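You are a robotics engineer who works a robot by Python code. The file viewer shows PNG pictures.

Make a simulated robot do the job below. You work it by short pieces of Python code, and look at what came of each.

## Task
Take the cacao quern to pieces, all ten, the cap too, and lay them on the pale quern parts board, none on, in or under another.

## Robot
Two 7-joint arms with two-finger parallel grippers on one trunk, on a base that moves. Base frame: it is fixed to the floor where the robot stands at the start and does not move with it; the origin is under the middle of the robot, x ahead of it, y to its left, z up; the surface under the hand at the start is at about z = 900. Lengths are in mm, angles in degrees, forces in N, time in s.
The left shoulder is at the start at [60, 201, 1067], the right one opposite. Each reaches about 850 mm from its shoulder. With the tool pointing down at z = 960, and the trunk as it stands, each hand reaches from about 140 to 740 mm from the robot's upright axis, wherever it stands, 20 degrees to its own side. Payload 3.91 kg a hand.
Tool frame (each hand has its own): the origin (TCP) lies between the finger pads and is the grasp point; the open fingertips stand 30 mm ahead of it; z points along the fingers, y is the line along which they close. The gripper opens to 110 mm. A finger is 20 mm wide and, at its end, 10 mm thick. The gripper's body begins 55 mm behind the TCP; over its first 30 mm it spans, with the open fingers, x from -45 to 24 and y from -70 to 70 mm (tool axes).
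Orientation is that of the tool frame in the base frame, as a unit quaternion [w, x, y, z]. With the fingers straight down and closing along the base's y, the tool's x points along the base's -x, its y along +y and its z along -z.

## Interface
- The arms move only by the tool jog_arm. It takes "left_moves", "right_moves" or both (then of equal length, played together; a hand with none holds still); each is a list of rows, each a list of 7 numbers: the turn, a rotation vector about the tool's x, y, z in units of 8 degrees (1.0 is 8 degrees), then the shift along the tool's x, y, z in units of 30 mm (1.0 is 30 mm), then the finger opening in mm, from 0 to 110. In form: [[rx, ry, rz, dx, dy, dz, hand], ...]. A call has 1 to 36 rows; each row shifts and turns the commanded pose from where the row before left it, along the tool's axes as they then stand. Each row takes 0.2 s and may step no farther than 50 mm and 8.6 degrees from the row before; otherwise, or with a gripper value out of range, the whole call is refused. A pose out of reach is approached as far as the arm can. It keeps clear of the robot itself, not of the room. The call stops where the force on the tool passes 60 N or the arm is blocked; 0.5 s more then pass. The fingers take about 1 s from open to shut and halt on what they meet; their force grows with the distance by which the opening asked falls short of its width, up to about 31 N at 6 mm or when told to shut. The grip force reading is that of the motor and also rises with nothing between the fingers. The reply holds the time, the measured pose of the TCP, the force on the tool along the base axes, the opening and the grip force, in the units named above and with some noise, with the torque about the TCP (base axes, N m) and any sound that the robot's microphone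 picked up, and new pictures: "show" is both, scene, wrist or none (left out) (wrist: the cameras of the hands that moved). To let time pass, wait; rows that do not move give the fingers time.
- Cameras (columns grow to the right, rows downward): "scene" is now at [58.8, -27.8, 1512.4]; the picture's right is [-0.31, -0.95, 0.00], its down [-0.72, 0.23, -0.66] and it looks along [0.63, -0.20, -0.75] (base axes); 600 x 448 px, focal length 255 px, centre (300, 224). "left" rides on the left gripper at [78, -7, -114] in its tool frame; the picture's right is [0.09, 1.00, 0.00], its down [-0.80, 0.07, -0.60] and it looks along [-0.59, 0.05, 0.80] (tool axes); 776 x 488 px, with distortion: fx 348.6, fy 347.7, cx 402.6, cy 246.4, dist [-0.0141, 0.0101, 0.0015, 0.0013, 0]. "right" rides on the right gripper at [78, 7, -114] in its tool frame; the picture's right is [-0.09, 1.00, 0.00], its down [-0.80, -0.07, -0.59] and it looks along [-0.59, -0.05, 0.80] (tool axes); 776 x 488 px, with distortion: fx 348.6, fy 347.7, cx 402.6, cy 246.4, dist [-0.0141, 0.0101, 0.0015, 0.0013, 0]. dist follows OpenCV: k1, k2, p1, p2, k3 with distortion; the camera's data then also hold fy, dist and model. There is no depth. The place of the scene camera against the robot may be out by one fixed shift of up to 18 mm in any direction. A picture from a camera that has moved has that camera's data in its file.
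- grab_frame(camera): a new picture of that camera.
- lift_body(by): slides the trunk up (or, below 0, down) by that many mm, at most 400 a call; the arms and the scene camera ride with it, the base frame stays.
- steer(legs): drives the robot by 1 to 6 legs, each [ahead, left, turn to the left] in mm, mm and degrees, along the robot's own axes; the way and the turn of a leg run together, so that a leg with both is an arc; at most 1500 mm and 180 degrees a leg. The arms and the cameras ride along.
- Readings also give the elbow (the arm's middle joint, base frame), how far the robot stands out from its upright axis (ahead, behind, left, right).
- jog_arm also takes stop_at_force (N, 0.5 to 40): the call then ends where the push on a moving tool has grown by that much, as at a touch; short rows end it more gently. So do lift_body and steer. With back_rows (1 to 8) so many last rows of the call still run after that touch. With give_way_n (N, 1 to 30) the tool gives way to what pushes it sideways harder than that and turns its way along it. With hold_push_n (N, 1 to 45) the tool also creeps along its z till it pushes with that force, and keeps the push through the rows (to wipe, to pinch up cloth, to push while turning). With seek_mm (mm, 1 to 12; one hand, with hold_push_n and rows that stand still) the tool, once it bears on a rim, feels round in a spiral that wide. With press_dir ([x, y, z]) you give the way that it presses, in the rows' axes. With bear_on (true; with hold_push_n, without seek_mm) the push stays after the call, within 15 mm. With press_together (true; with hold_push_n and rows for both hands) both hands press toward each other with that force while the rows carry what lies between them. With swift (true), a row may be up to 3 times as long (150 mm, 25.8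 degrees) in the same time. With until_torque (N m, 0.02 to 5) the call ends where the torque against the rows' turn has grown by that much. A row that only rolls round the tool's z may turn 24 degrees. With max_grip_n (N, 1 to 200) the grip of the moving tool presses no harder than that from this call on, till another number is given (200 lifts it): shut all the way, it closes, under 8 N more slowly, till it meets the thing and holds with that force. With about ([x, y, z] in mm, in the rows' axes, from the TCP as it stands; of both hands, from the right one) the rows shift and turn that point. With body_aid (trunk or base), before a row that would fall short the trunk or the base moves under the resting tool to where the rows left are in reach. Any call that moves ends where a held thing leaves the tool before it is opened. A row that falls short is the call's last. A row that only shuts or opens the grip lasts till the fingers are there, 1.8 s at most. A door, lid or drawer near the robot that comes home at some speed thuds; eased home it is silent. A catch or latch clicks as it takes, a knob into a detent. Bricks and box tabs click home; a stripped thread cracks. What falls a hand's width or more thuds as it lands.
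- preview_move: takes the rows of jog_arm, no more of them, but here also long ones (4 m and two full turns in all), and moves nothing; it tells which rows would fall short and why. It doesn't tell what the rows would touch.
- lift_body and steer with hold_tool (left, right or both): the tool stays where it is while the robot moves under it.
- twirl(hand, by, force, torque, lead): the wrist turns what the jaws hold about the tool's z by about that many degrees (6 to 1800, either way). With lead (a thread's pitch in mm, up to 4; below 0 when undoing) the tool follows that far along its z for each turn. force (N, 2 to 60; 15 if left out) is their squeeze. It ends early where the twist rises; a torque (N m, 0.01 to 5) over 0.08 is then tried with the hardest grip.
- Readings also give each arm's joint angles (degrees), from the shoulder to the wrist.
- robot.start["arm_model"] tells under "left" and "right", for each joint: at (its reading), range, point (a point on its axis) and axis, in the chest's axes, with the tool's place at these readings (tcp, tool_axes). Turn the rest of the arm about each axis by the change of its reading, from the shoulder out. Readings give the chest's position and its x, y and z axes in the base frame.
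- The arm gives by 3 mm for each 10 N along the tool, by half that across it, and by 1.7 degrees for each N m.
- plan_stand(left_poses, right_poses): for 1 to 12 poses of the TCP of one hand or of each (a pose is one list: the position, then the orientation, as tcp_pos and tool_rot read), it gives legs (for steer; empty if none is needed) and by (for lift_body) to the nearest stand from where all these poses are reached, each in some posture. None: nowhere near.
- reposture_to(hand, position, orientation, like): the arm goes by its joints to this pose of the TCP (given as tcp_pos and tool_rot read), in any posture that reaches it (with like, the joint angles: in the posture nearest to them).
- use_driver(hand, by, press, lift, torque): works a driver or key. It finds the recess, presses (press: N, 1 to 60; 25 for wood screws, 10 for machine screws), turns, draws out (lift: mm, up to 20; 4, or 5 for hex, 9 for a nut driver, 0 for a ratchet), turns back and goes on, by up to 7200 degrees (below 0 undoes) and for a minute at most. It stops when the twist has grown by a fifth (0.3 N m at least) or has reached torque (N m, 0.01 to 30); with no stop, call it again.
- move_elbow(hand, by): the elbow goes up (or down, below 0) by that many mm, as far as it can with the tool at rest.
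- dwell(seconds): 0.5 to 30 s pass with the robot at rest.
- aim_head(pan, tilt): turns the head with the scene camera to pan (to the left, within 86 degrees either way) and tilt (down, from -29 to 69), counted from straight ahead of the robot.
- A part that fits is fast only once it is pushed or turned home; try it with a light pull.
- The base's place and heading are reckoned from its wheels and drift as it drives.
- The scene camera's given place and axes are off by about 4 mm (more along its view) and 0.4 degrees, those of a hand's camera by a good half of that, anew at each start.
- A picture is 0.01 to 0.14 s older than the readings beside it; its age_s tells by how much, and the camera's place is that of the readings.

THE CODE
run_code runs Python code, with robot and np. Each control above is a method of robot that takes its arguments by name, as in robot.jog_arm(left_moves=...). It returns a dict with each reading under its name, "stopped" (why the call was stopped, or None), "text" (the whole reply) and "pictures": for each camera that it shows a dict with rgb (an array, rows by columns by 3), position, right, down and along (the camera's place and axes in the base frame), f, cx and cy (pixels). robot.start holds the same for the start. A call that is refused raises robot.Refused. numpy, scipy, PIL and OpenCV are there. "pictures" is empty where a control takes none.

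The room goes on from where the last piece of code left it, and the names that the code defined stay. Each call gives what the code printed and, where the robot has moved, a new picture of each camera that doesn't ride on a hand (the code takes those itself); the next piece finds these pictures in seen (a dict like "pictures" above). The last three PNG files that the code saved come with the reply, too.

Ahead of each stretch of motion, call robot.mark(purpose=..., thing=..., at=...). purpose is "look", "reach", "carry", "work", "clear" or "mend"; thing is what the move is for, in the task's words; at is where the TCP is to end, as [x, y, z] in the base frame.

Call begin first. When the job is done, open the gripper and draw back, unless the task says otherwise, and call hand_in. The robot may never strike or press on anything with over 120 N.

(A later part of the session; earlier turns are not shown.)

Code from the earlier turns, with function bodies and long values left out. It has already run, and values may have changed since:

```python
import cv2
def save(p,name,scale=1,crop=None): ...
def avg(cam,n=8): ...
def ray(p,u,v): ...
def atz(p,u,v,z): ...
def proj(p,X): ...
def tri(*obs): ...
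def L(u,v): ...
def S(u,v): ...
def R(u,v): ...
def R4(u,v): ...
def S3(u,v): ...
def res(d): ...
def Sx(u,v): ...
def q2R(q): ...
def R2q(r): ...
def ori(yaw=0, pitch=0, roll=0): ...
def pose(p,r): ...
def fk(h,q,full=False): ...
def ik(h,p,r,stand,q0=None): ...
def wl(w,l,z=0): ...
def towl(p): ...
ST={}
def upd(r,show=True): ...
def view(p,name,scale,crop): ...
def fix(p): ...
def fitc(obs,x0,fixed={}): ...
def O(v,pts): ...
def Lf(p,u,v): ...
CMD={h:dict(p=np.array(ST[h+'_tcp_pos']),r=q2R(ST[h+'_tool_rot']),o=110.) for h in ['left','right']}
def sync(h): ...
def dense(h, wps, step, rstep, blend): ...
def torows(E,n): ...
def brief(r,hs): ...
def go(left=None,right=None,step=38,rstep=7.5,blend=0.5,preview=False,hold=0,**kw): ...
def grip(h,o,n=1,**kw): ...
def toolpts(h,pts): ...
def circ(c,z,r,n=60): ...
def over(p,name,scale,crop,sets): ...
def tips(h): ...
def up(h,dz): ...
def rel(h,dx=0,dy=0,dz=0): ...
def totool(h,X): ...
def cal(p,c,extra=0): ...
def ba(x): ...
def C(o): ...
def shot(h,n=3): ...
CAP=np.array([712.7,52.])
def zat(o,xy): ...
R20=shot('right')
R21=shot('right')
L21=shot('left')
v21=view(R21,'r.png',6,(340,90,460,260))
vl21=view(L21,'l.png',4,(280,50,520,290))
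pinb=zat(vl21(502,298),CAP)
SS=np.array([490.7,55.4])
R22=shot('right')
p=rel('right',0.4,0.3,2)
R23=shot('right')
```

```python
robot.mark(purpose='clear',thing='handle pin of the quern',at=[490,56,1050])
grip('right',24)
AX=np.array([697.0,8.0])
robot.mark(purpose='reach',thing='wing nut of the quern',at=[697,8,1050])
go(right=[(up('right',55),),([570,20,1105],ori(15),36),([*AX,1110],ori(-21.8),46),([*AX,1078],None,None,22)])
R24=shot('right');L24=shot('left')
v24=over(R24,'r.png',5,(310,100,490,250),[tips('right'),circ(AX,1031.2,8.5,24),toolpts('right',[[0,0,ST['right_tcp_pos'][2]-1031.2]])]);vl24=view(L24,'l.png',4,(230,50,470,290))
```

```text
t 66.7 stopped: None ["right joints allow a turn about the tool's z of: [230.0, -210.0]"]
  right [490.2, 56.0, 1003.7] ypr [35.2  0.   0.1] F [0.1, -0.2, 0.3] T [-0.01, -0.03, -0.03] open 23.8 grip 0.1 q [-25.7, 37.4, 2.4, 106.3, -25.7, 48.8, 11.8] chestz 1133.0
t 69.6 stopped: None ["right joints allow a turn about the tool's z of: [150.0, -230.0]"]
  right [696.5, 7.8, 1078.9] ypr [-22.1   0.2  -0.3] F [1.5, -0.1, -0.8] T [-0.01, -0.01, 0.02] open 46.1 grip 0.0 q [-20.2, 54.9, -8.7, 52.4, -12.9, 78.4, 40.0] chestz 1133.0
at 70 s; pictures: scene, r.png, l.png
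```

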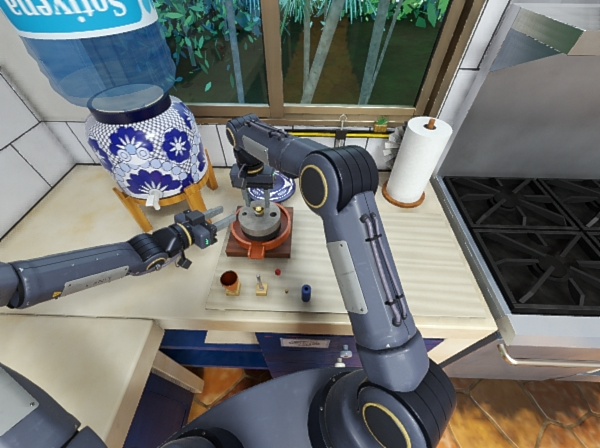

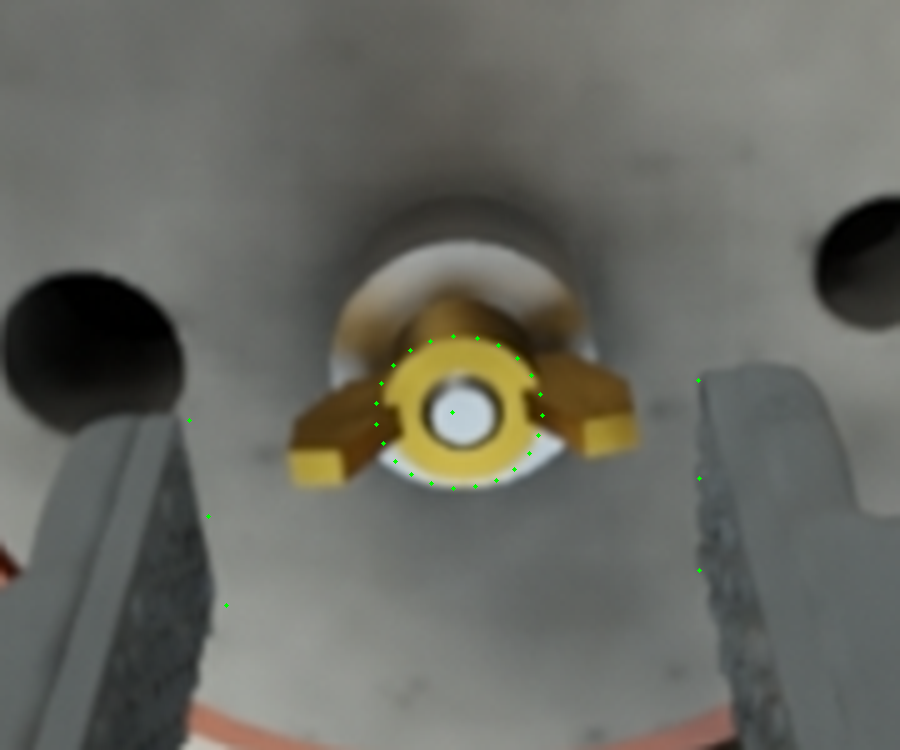

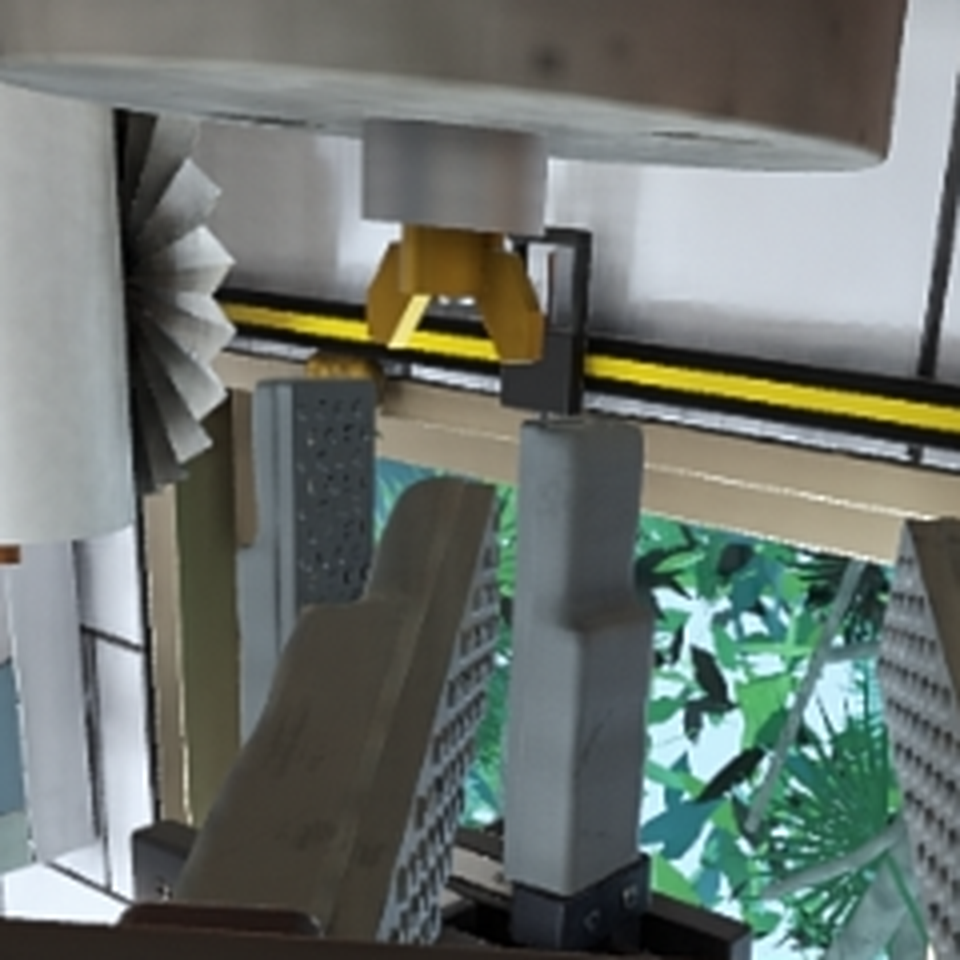

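```python
def nutpos(p,z):
    # centre of the dark ring round the spindle tip / bore, in tool axes
    u,v=proj(p,[*AX,z])[0];x0,y0=int(u)-16,int(v)-16
    return u,v
go(right=[(rel('right',0.5,1.5,0)+[0,0,-29.5],None,44)],step=15)
grip('right',0)
R25=shot('right');L25=shot('left')
v25=over(R25,'r.png',5,(310,120,490,270),[tips('right'),toolpts('right',[[0,0,ST['right_tcp_pos'][2]-1031.2]])]);vl25=view(L25,'l.png',4,(230,50,470,290))
def rollrows(deg,dz,o,mx=23):
    n=int(np.ceil(abs(deg)/mx))+1;w=np.ones(n);w[0]=w[-1]=.5;w/=w.sum()
    return [[0,0,float(deg*k/8),0,0,float(dz*k/30),o] for k in w]
print(robot.preview_move(right_moves=rollrows(-180,-0.6,0))['text'])
```

```text
t 70.8 stopped: None ["right joints allow a turn about the tool's z of: [150.0, -230.0]"]
  right [697.3, 8.8, 1049.0] ypr [-22.1   0.3  -0.2] F [0.6, 0.6, 0.5] T [-0.01, -0.01, 0.03] open 46.1 grip 0.1 q [-19.5, 56.4, -8.8, 54.9, -12.9, 74.2, 40.3] chestz 1133.0
t 72.1 stopped: None ["right joints allow a turn about the tool's z of: [150.0, -230.0]"]
  right [697.3, 8.8, 1048.8] ypr [-22.1   0.2  -0.2] F [0.7, 1.0, 0.8] T [0.02, -0.03, 0.04] open 32.7 grip 30.6 q [-19.4, 56.4, -8.7, 54.9, -12.9, 74.3, 40.3] chestz 1133.0
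every row is in reach
at 72 s; pictures: scene, r.png, l.png
```

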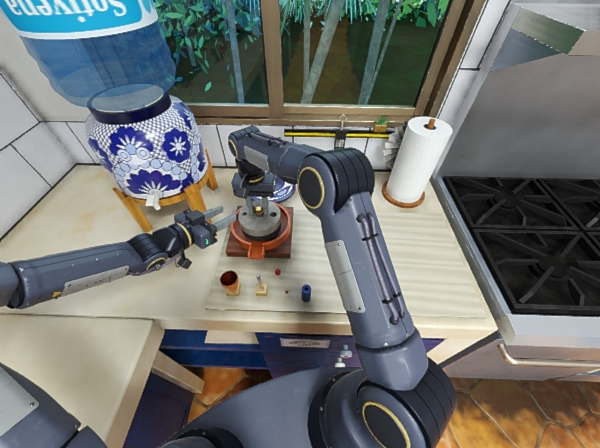

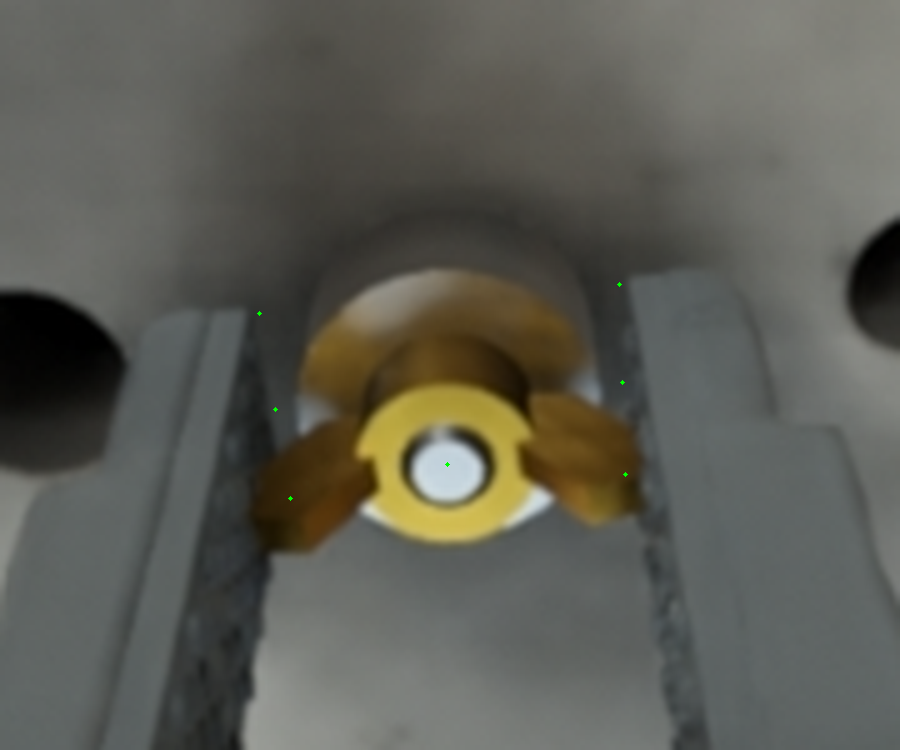

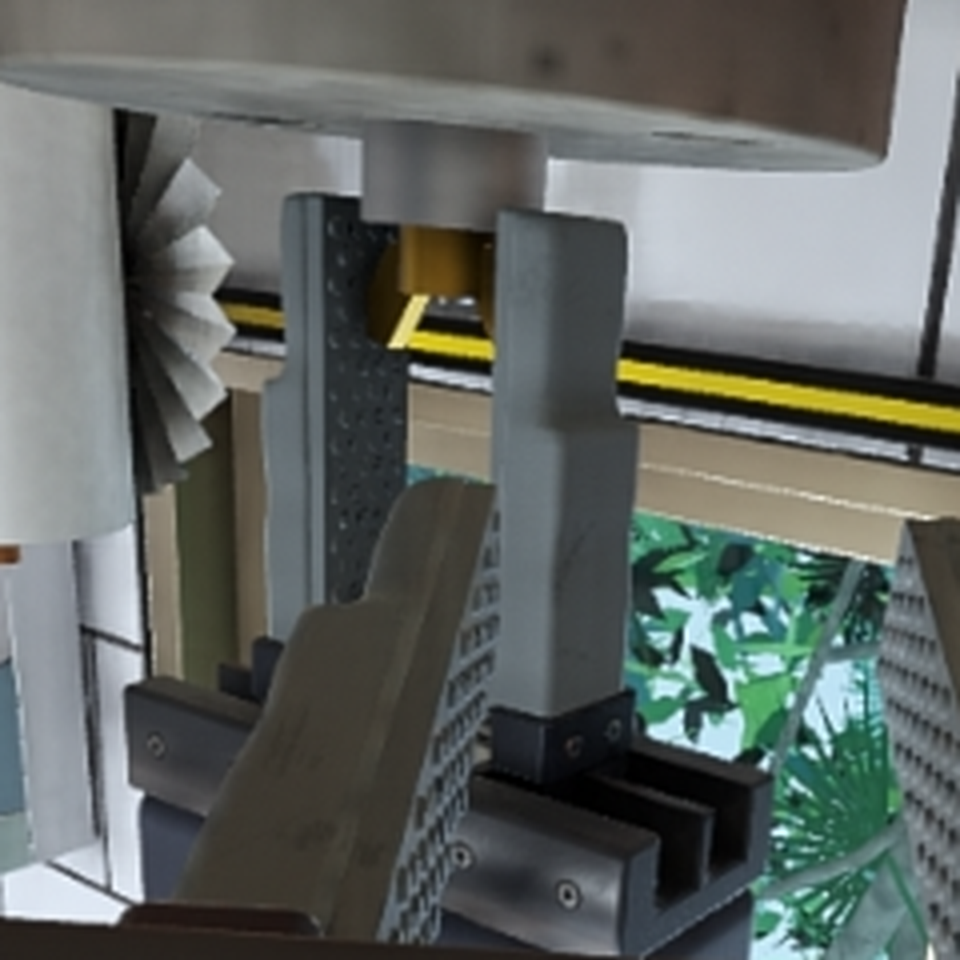

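```python
robot.mark(purpose='work',thing='wing nut of the quern',at=[697,9,1050])
def raw(h,rows,**kw):
    r=upd(robot.jog_arm(**{h+'_moves':rows},**kw),False);sync(h);CMD[h]['o']=float(rows[-1][6]);brief(r,[h]);return r
degs=[4,8,12,18,23,23,23,23,23,15,8];print(sum(degs))
r=raw('right',[[0,0,-d/8,0,0,-0.7*d/180/30,0] for d in degs],until_torque=0.9)
R26=shot('right');L26=shot('left')
v26=over(R26,'r.png',5,(310,120,490,270),[tips('right'),toolpts('right',[[0,0,ST['right_tcp_pos'][2]-1031.2]])]);vl26=view(L26,'l.png',4,(230,50,470,290))
```

```text
180
t 74.7 stopped: None ["right joints allow a turn about the tool's z of: [330.0, -50.0]"]
  right [698.4, 8.6, 1049.0] ypr [158.3  -0.2  -0.2] F [4.8, -0.7, -0.1] T [-0.01, -0.01, -0.03] open 32.7 grip 31.0 q [-5.6, 57.6, 22.7, 55.2, -38.8, 79.4, -128.4] chestz 1131.3
at 75 s; pictures: scene, r.png, l.png
```

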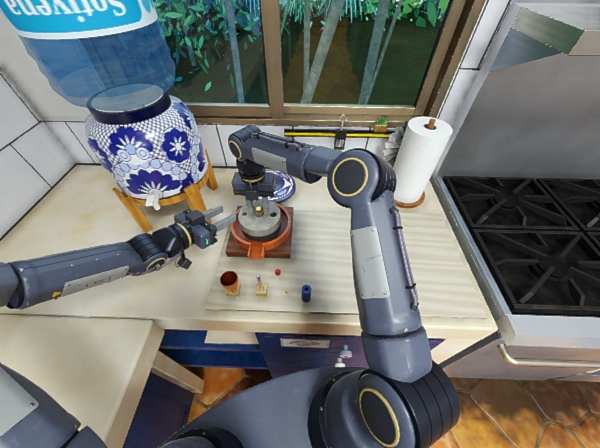

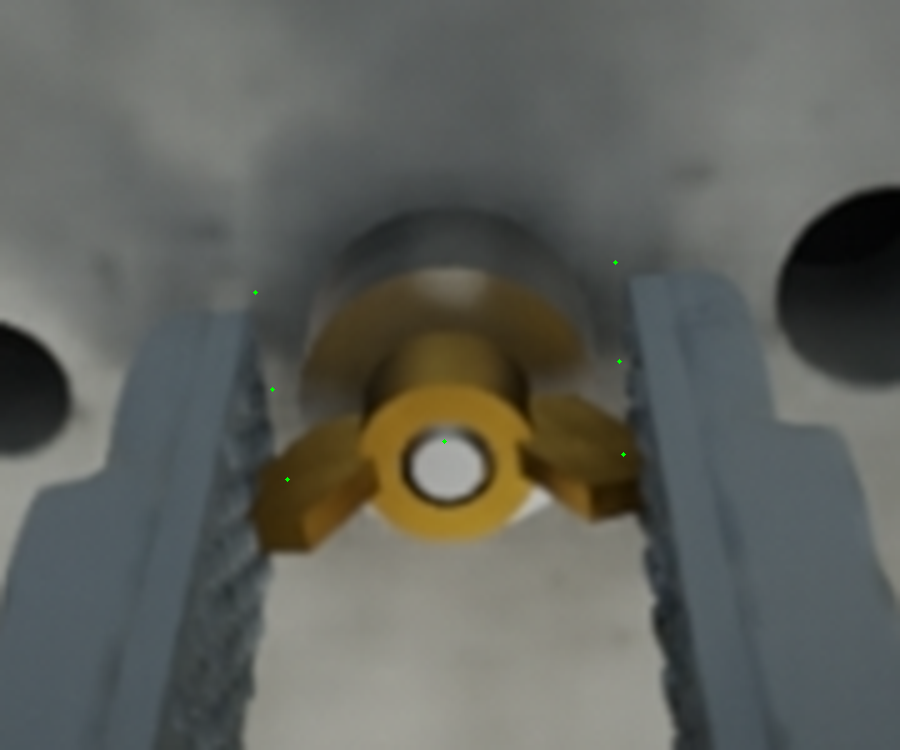

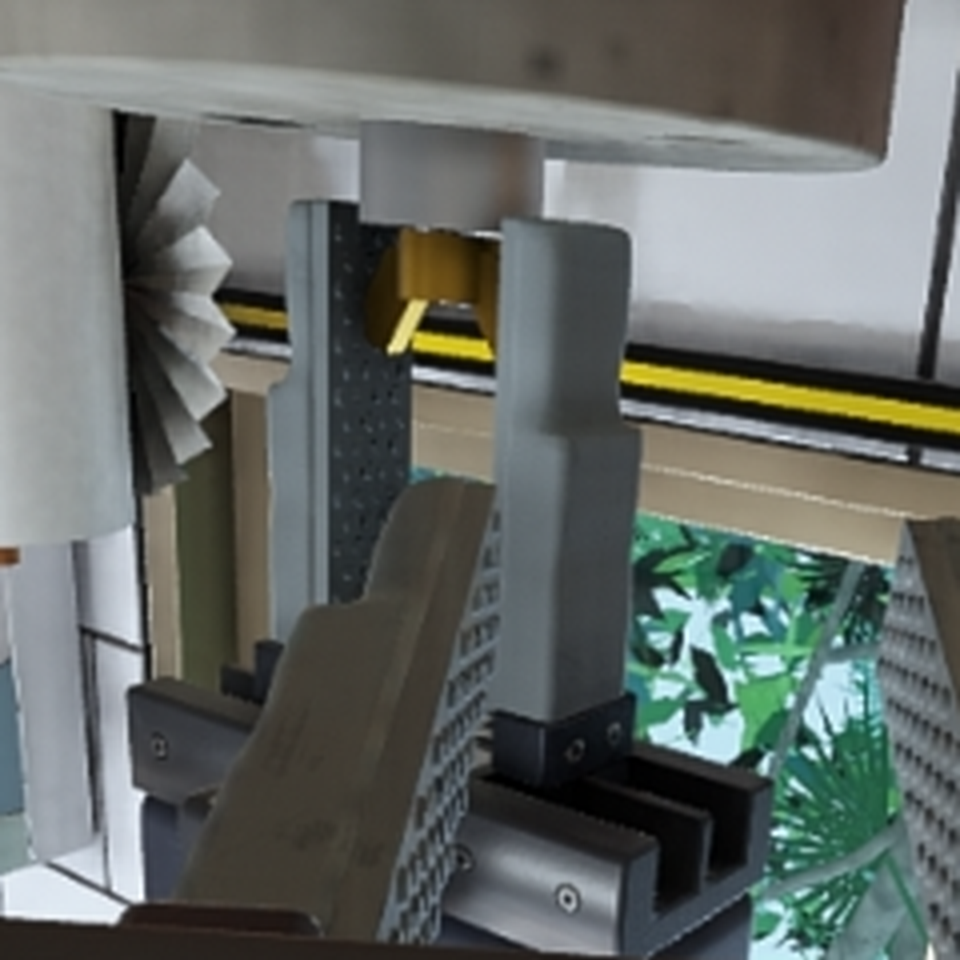

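```python
def nutrise(p):
    # follow the lit inner face of the wing in the standing left camera
    a=L25['rgb'][118:140,322:340].astype(np.float32);b=p['rgb'][110:170,314:348].astype(np.float32)
    a=cv2.resize(a,None,fx=6,fy=6,interpolation=cv2.INTER_CUBIC);b=cv2.resize(b,None,fx=6,fy=6,interpolation=cv2.INTER_CUBIC)
    f=lambda x:x[...,0]-x[...,2]
    m=cv2.matchTemplate(f(b),f(a),cv2.TM_CCOEFF_NORMED);_,s,_,(x,y)=cv2.minMaxLoc(m)
    du,dv=x/6-8,y/6-8;xy=[692,-4]
    return round(float(zat((L25,331+du,130+dv),xy)[2]-zat((L25,331,130),xy)[2]),1),round(du,1),round(s,2)
print(nutrise(L26))
NS=1
def stroke(half=0.7,pull=0.9):
    global NS
    rows=[[0]*6+[46]]+rollrows(180,pull if NS>1 else 0,46)+[[0]*7]+rollrows(-180,-(half+pull),0)+[[0]*7]*0
    r=raw('right',rows);NS+=1;p=shot('left',2);print('strokes',NS,'rise',nutrise(p));return r,p
for i in range(3):
    r,Lp=stroke()
    if r['stopped'] or abs(r['right_opening']-32.7)>1.5 or r['right_ft_force'][2]>-0.8: break
Rp=shot('right');save(Rp,'r.png',5,(310,120,490,270));save(Lp,'l.png',4,(230,50,470,290))
```

```text
(0.2, 0.2, 0.98)
t 80.7 stopped: None ["right joints allow a turn about the tool's z of: [330.0, -50.0]"]
  right [698.9, 7.5, 1049.9] ypr [ 1.581e+02 -3.000e-01 -1.000e-01] F [6.0, -1.0, -0.3] T [-0.05, 0.03, 0.01] open 32.7 grip 31.2 q [-6.2, 57.4, 21.2, 55.1, -37.7, 79.1, -128.8] chestz 1131.3
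strokes 2 rise (0.2, 0.7, 0.96)
at 81 s; pictures: scene, r.png, l.png
```

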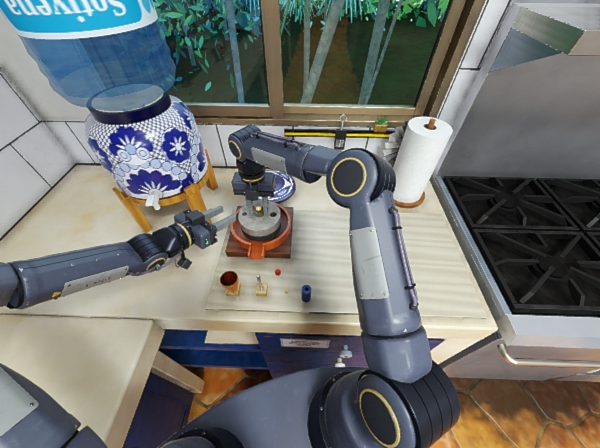

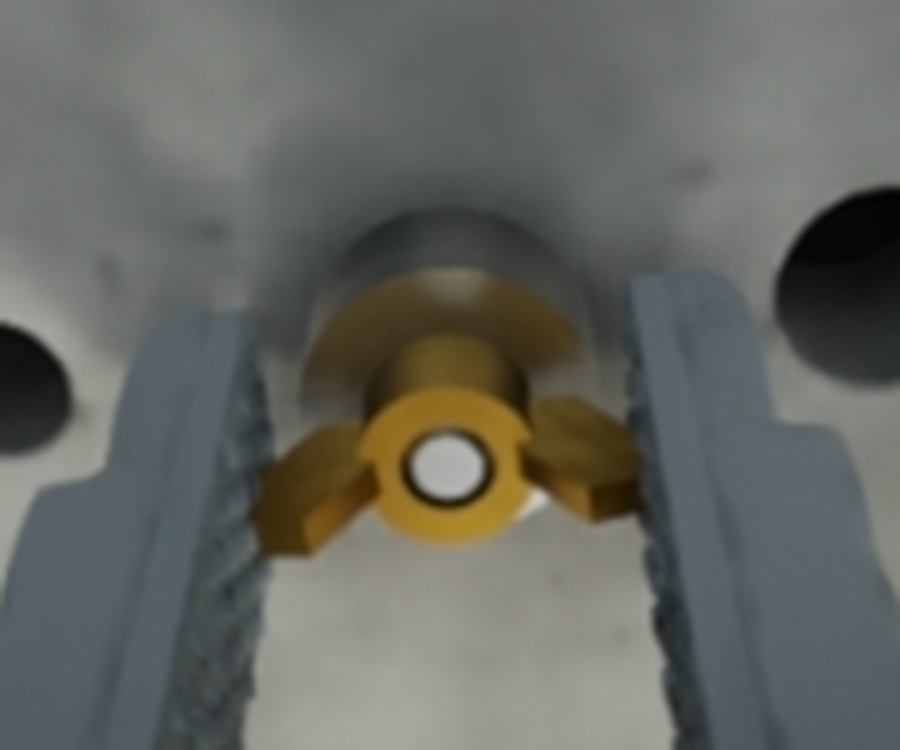

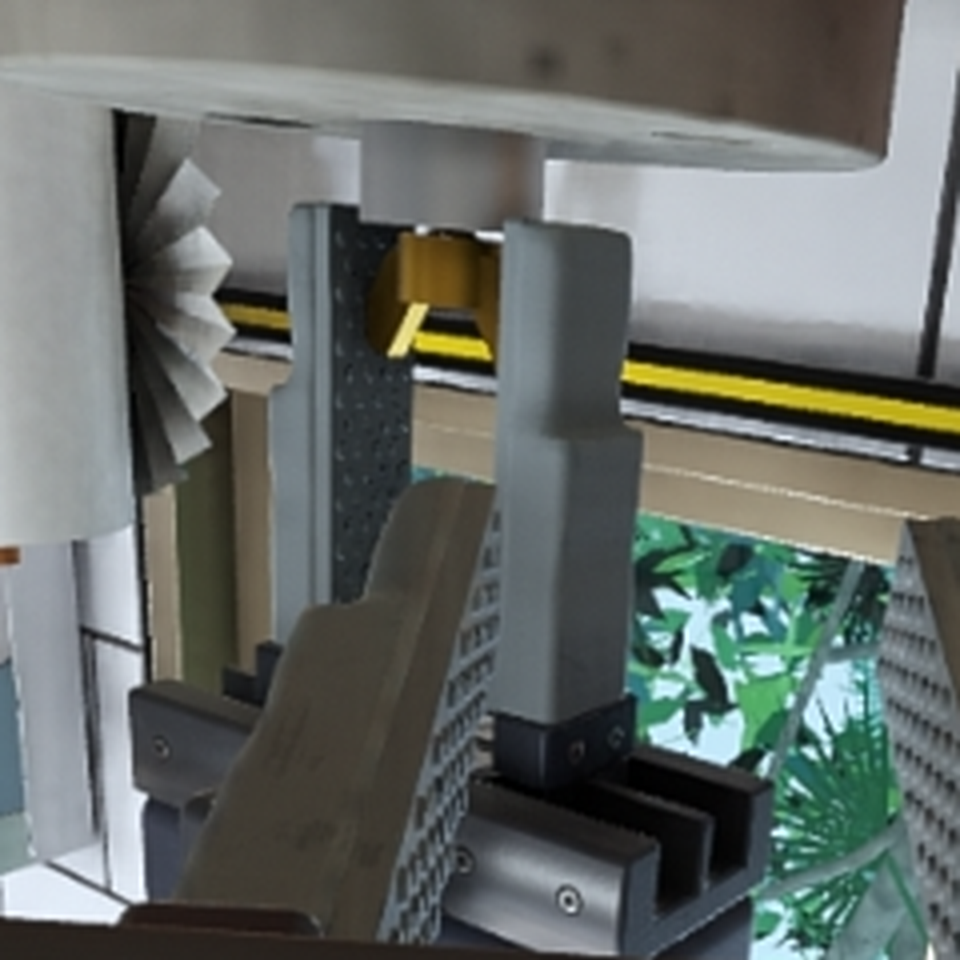

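```python
def nutrise(p):
    def edge(q):
        c=q['rgb'][100:150,339:346].mean(1);g=(c[:,0]-c[:,2])/(c[:,0]+c[:,2]+1)
        i=np.argmax(g>0.4);return 100+i-1+(0.4-g[i-1])/(g[i]-g[i-1])
    xy=AX+[-4,7]
    return round(float(zat((L25,342,edge(p)),xy)[2]-zat((L25,342,edge(L25)),xy)[2]),1)
print(nutrise(L26),nutrise(Lp))
LASTPULL=0.9
def stroke(half=0.7,pull=1.6):
    global NS,LASTPULL
    rows=[[0]*6+[46]]+rollrows(180,LASTPULL,46)+[[0]*7]+rollrows(-180,-(half+pull),0)
    r=raw('right',rows);NS+=1;LASTPULL=pull;p=shot('left',2);print('strokes',NS,'rise',nutrise(p));return r,p
for i in range(4):
    r,Lp=stroke()
    if r['stopped'] or abs(r['right_opening']-32.7)>1.5 or r['right_ft_force'][2]>-0.8 or r['right_ft_force'][2]<-12: break
Rp=shot('right');save(Rp,'r.png',5,(310,120,490,270));save(Lp,'l.png',4,(230,50,470,290))
```

```text
0.6 1.0
t 86.5 stopped: None ["right joints allow a turn about the tool's z of: [330.0, -50.0]"]
  right [698.7, 7.6, 1050.4] ypr [158.  -0.   0.] F [3.3, 0.3, -5.7] T [-0.04, -0.12, -0.04] open 32.7 grip 30.7 q [-6.7, 57.3, 20.1, 54.7, -36.6, 79.3, -129.1] chestz 1131.3
strokes 3 rise 0.6
t 92.8 stopped: None ["right joints allow a turn about the tool's z of: [330.0, -50.0]"]
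  right [698.9, 8.5, 1050.0] ypr [ 1.581e+02 -1.000e-01 -1.000e-01] F [4.9, -0.9, -2.5] T [-0.01, -0.15, -0.04] open 32.7 grip 31.3 q [-7.0, 57.2, 19.4, 54.6, -36.0, 79.1, -129.5] chestz 1131.3
strokes 4 rise 2.4
t 98.8 stopped: None ["right joints allow a turn about the tool's z of: [330.0, -50.0]"]
  right [697.8, 8.1, 1052.4] ypr [158.3  -0.5   0. ] F [5.3, 0.4, -2.3] T [0.04, 0.03, -0.04] open 32.7 grip 31.2 q [-7.3, 56.9, 18.9, 54.9, -35.8, 78.9, -129.6] chestz 1131.3
strokes 5 rise 1.9
t 104.9 stopped: None ["right joints allow a turn about the tool's z of: [330.0, -50.0]"]
  right [697.9, 8.1, 1052.9] ypr [158.2  -0.3   0.2] F [3.0, -1.9, -3.6] T [-0.03, -0.1, -0.06] open 32.7 grip 30.9 q [-7.7, 57.2, 18.4, 54.4, -35.4, 79.3, -129.8] chestz 1131.3
strokes 6 rise 3.1
at 105 s; pictures: scene, r.png, l.png
```

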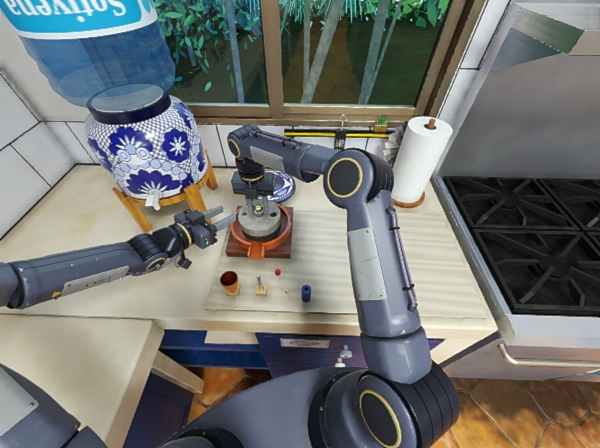

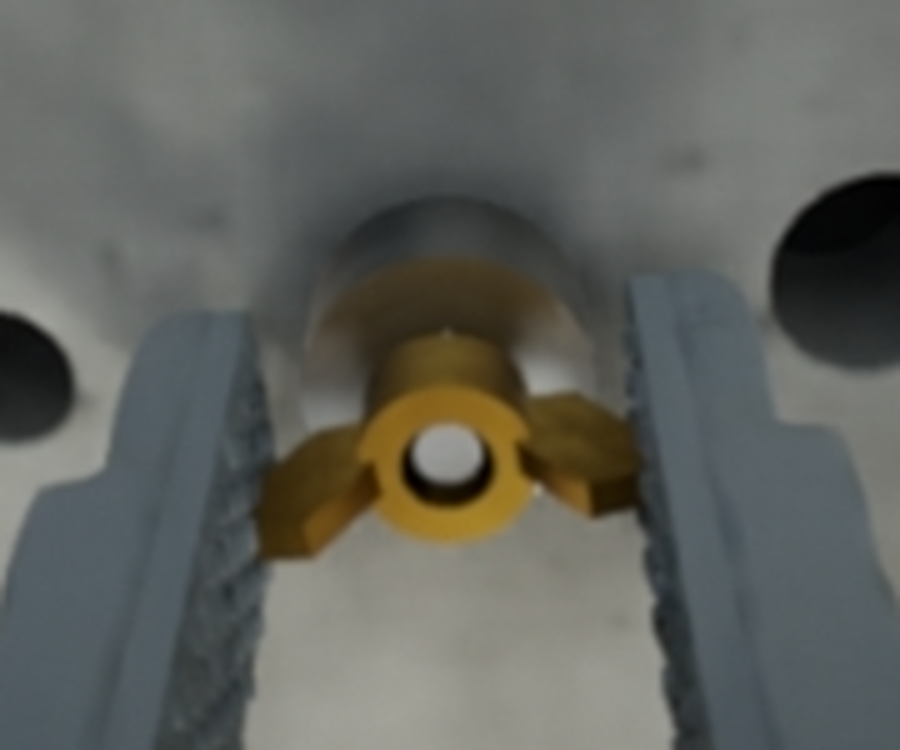

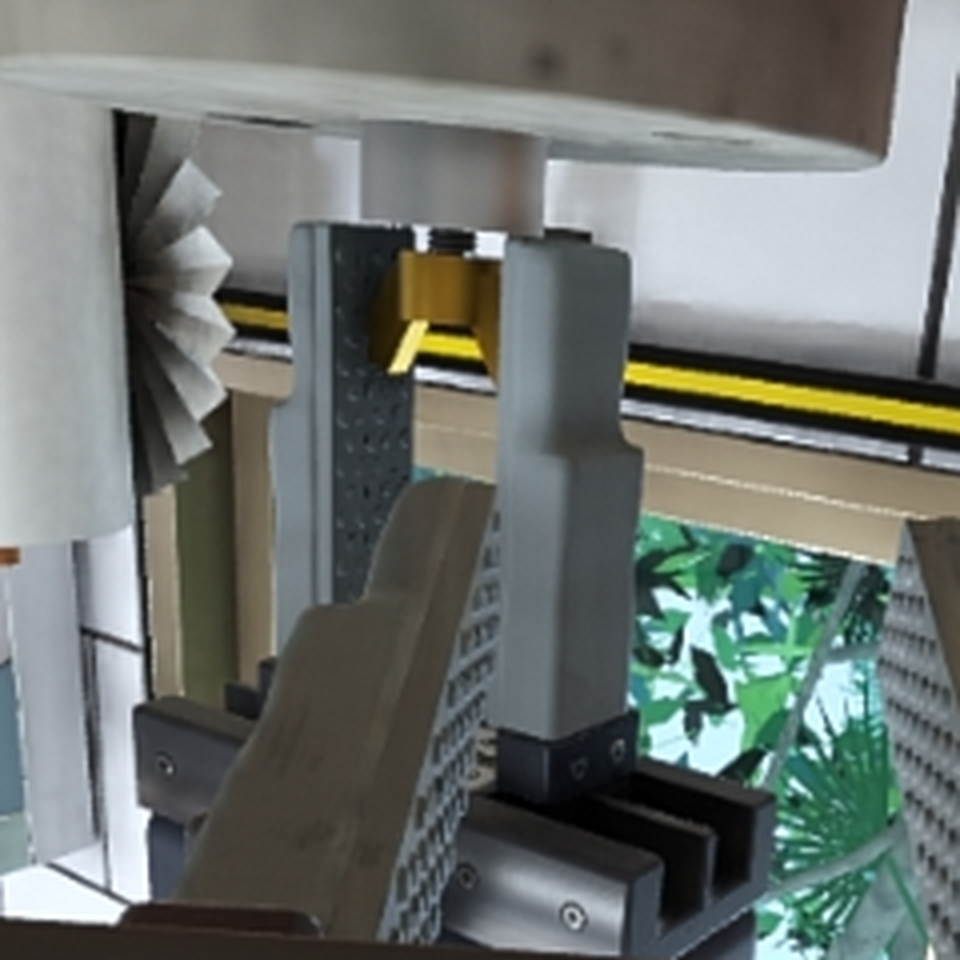

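```python
for i in range(10):
    r,Lp=stroke(0.625,1.8)
    F=r['right_ft_force']
    if r['stopped'] or abs(r['right_opening']-32.7)>1.5 or F[2]>-1.3 or F[2]<-12 or 'heard' in r['text']: break
Rp=shot('right');save(Rp,'r.png',5,(310,120,490,270));save(Lp,'l.png',4,(230,50,470,290))
```

```text
t 110.8 stopped: None ["right joints allow a turn about the tool's z of: [330.0, -50.0]"]
  right [697.4, 9.2, 1055.9] ypr [158.3  -0.5   0.3] F [3.3, -0.8, -1.6] T [-0.02, -0.07, -0.03] open 32.7 grip 30.0 q [-7.9, 56.9, 18.2, 54.4, -35.3, 79.4, -129.8] chestz 1130.7
strokes 7 rise 5.7
t 116.6 stopped: None ["right joints allow a turn about the tool's z of: [330.0, -50.0]"]
  right [696.9, 9.5, 1055.7] ypr [158.3  -0.4   0. ] F [3.0, -1.1, 0.8] T [0.02, -0.06, -0.01] open 32.6 grip 30.7 q [-7.9, 56.6, 18.0, 54.6, -34.9, 79.2, -130.2] chestz 1130.8
strokes 8 rise 5.9
at 117 s; pictures: scene, r.png, l.png
```

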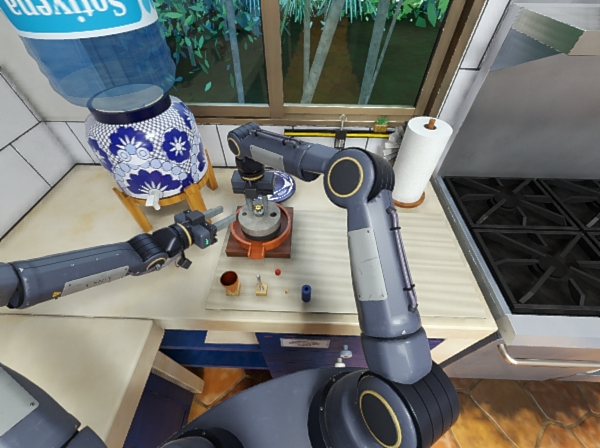

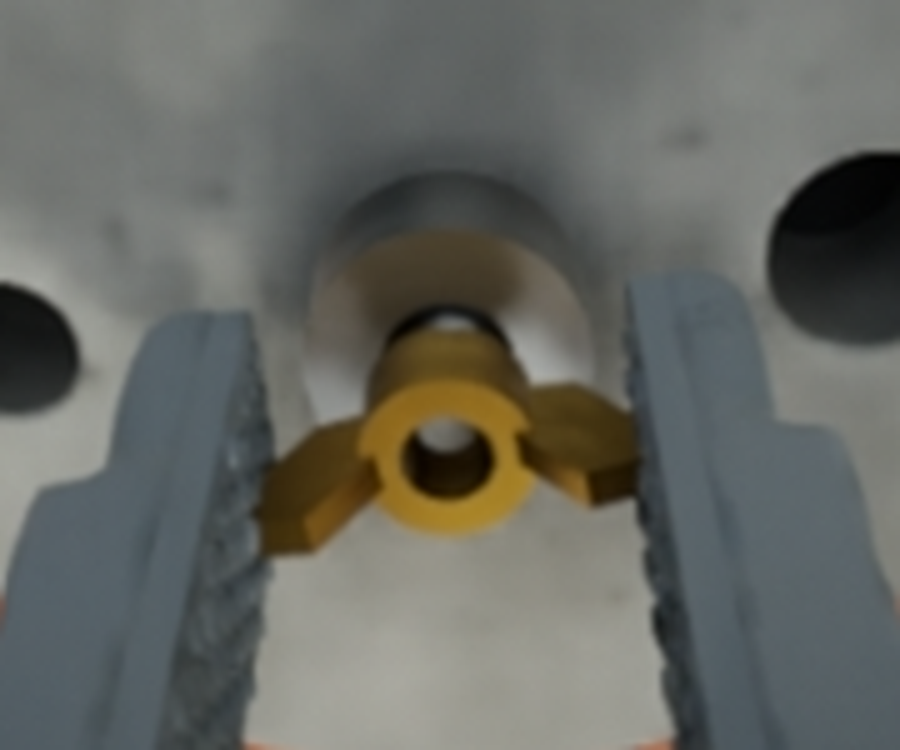

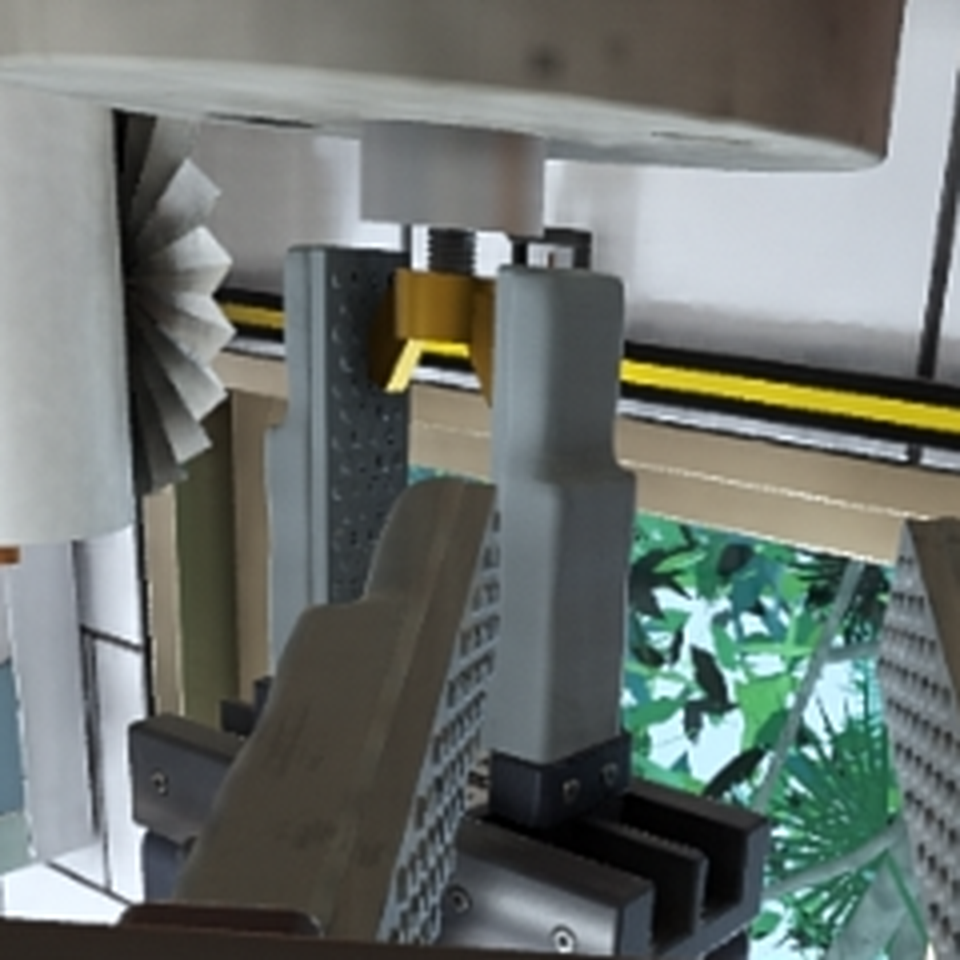

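```python
PN=wl(425,28)
robot.mark(purpose='carry',thing='wing nut of the quern',at=[float(PN[0]),float(PN[1]),942])
r=go(right=[(up('right',12),)],step=4,blend=0,stop_at_force=8)
Rp=shot('right');Lp=shot('left');save(Rp,'r.png',5,(310,100,490,270));vlp=view(Lp,'l.png',4,(230,50,470,290))
```

```text
t 117.6 stopped: None ["right joints allow a turn about the tool's z of: [330.0, -50.0]"]
  right [695.8, 8.3, 1067.8] ypr [158.1  -0.2   0.2] F [-0.4, 0.4, -0.2] T [0.0, 0.04, 0.0] open 32.6 grip 31.2 q [-8.4, 56.2, 18.1, 53.3, -34.5, 81.1, -130.3] chestz 1130.7
at 118 s; pictures: scene, r.png, l.png
```

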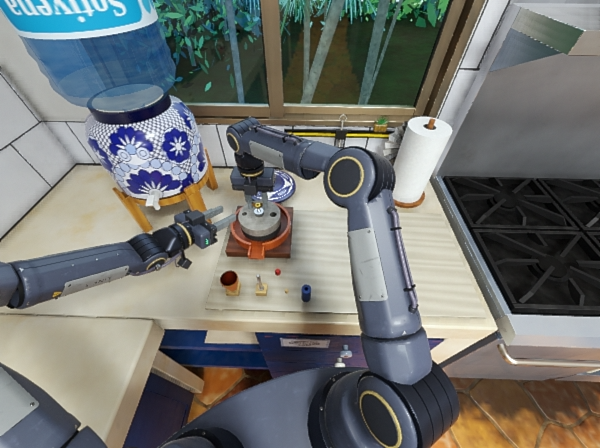

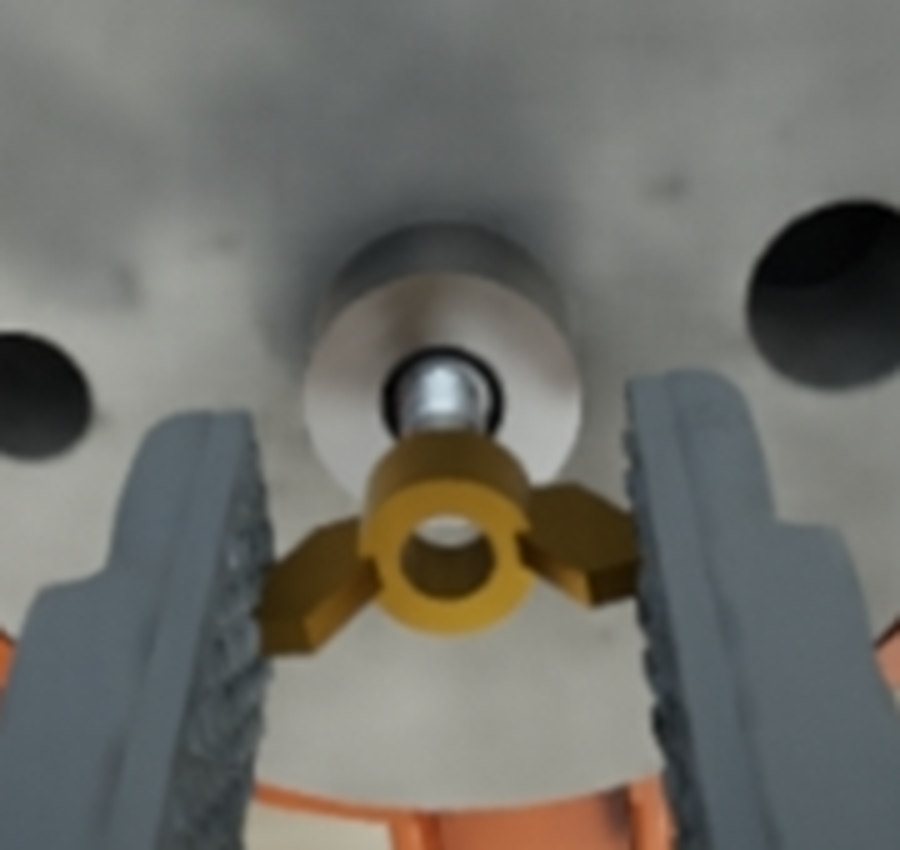

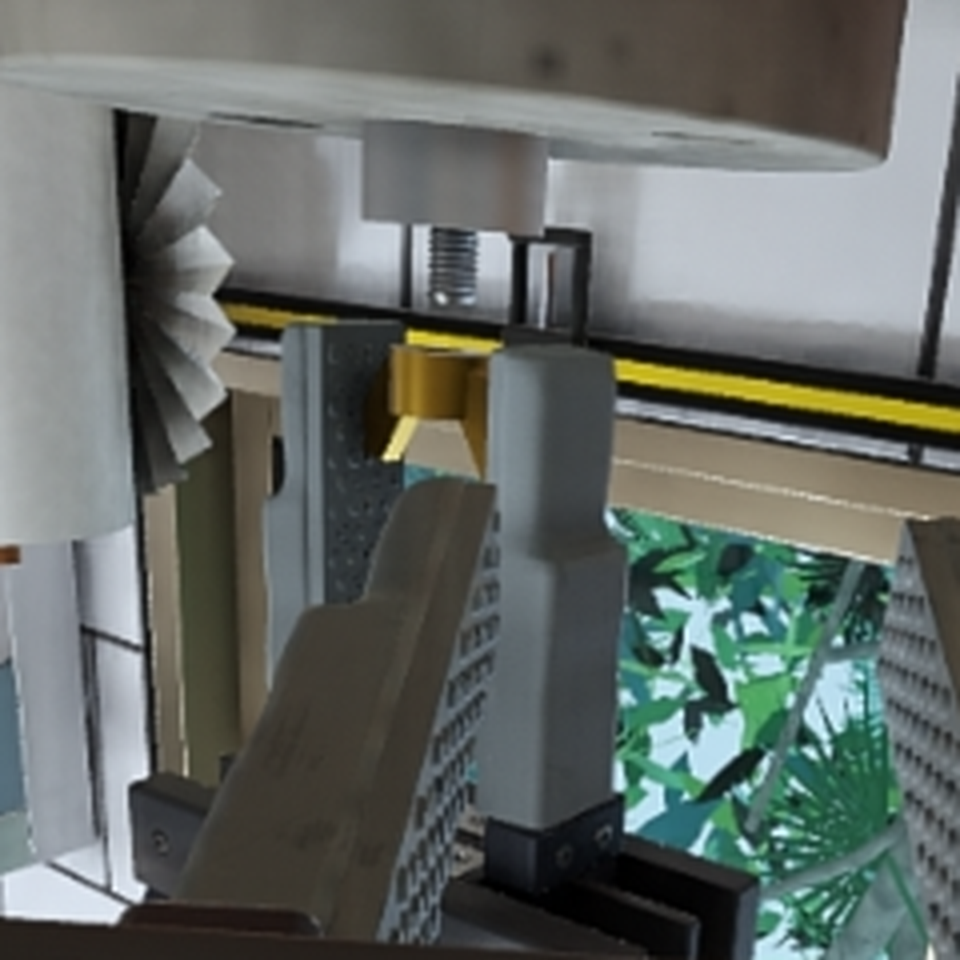

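```python
sync('right')
go(right=[([660,-15,1082],ori(148)),(PN+[40,5,1030],ori(85)),(PN+[0,0,985],ori(72)),(PN+[0,0,948],)])
go(right=[(up('right',-11),)],step=3,blend=0,stop_at_force=3.5)
Rp=shot('right');save(Rp,'r.png',1.5)
```

```text
t 121.5 stopped: None ["right joints allow a turn about the tool's z of: [310.0, -150.0]"]
  right [408.1, -115.1, 947.8] ypr [71.9  0.2  0. ] F [0.0, 0.1, -0.2] T [-0.02, -0.02, 0.02] open 32.6 grip 31.2 q [-4.8, 24.3, -5.6, 131.9, -38.1, 29.2, -37.7] chestz 1130.9
t 122.8 stopped: stopped in row 4 (right hand): the force on the tool changed by as much as was asked; the commanded pose now lies on the row's line, as far along as the tool got ["right joints allow a turn about the tool's z of: [310.0, -160.0]", "stopped in row 4 (right hand): the force on the tool changed by as much as was asked; the commanded pose now lies on the row's line, as far along as the tool got"]
  right [411.1, -114.7, 941.5] ypr [71.9  0.2  0. ] F [-0.7, -0.2, -0.2] T [-0.03, 0.0, -0.01] open 32.6 grip 31.1 q [-5.0, 25.4, -6.1, 131.7, -38.8, 28.2, -37.0] chestz 1130.9
at 123 s; pictures: scene, r.png
```

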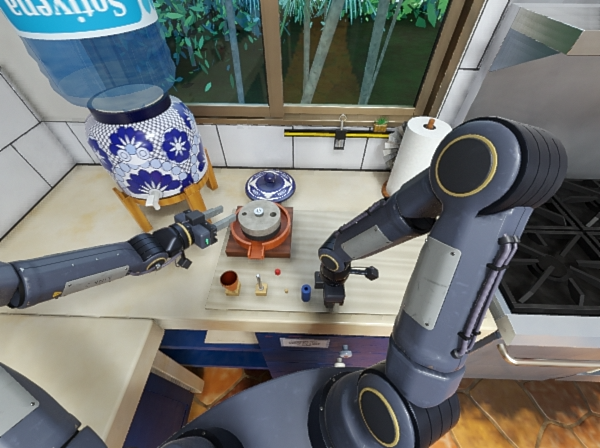

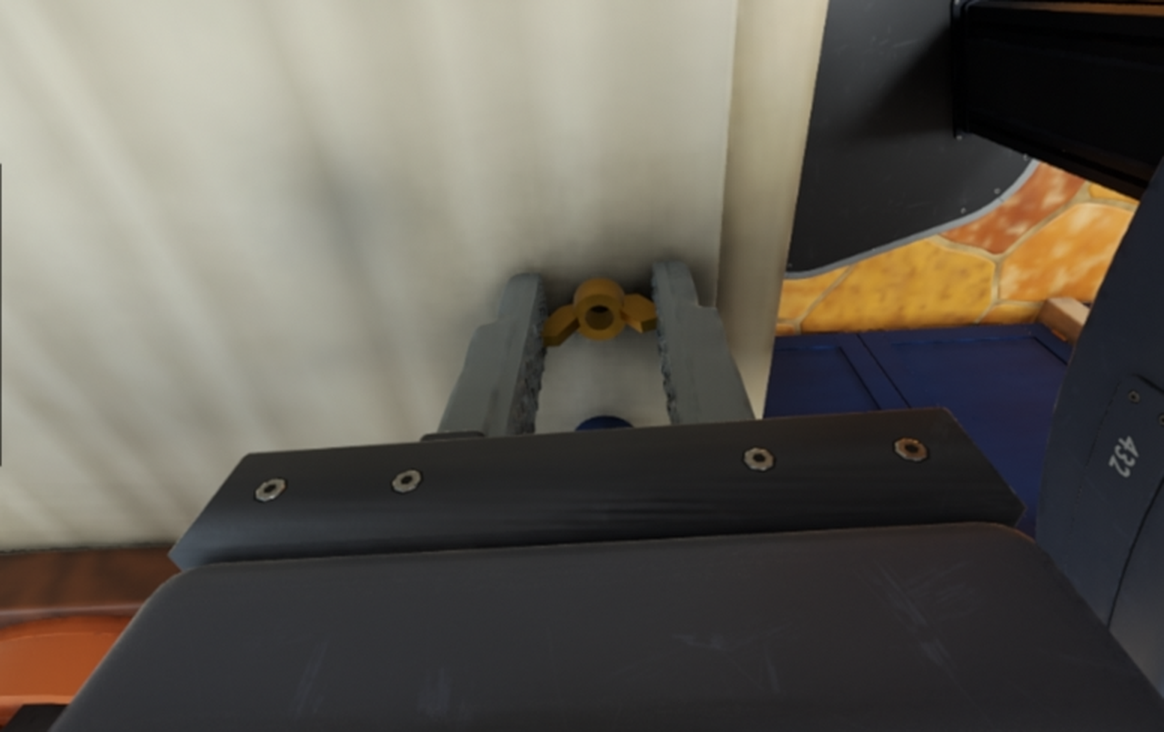

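```python
robot.mark(purpose='clear',thing='wing nut of the quern',at=[411,-115,1000])
grip('right',46)
Rp=shot('right');save(Rp,'a.png',4,(300,100,500,280))
robot.mark(purpose='reach',thing='spacer of the quern',at=[697,8,1041])
go(right=[(up('right',80),),([600,-35,1090],ori(35)),([*AX,1095],ori(20),44),([*AX,1041],None,None,18)])
grip('right',0)
Rp=shot('right');save(Rp,'r.png',4,(300,100,500,280))
PW=wl(425,-35)
if abs(ST['right_opening']-27.3)<2:
    robot.mark(purpose='carry',thing='spacer of the quern',at=[float(PW[0]),float(PW[1]),945])
    go(right=[(up('right',32),)],step=5,blend=0,stop_at_force=8)
Lp=shot('left');vlp=view(Lp,'l.png',4,(230,50,470,290));R27=shot('right')
```

```text
t 123.5 stopped: None ["right joints allow a turn about the tool's z of: [310.0, -160.0]"]
  right [409.8, -115.7, 942.1] ypr [71.9  0.2  0. ] F [0.2, 0.6, 0.4] T [-0.06, 0.0, 0.02] open 45.7 grip 0.0 q [-4.9, 25.4, -6.1, 131.8, -38.9, 28.2, -37.1] chestz 1130.9
t 127.3 stopped: None ["right joints allow a turn about the tool's z of: [190.0, -180.0]"]
  right [697.9, 9.6, 1040.2] ypr [19.9 -0.3 -0.2] F [-0.8, 0.1, 0.4] T [0.01, 0.01, -0.04] open 45.7 grip 0.0 q [-17.1, 57.1, -4.2, 54.6, -16.7, 74.3, 0.0] chestz 1130.8
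t 128.2 stopped: None ["right joints allow a turn about the tool's z of: [190.0, -180.0]"]
  right [697.9, 9.5, 1040.6] ypr [20.  -0.2  0. ] F [0.7, 0.2, 1.7] T [0.05, -0.04, 0.02] open 27.0 grip 30.9 q [-17.0, 57.1, -4.1, 54.6, -16.6, 74.3, -0.1] chestz 1130.9
t 130.8 stopped: None ["right joints allow a turn about the tool's z of: [190.0, -180.0]"]
  right [696.3, 8.0, 1073.4] ypr [20.  -0.2 -0.1] F [0.1, 0.0, -0.4] T [0.02, 0.02, 0.03] open 27.0 grip 30.8 q [-17.9, 55.3, -4.0, 52.1, -16.4, 78.7, -0.5] chestz 1130.8
at 131 s; pictures: scene, a.png, r.png, l.png
```

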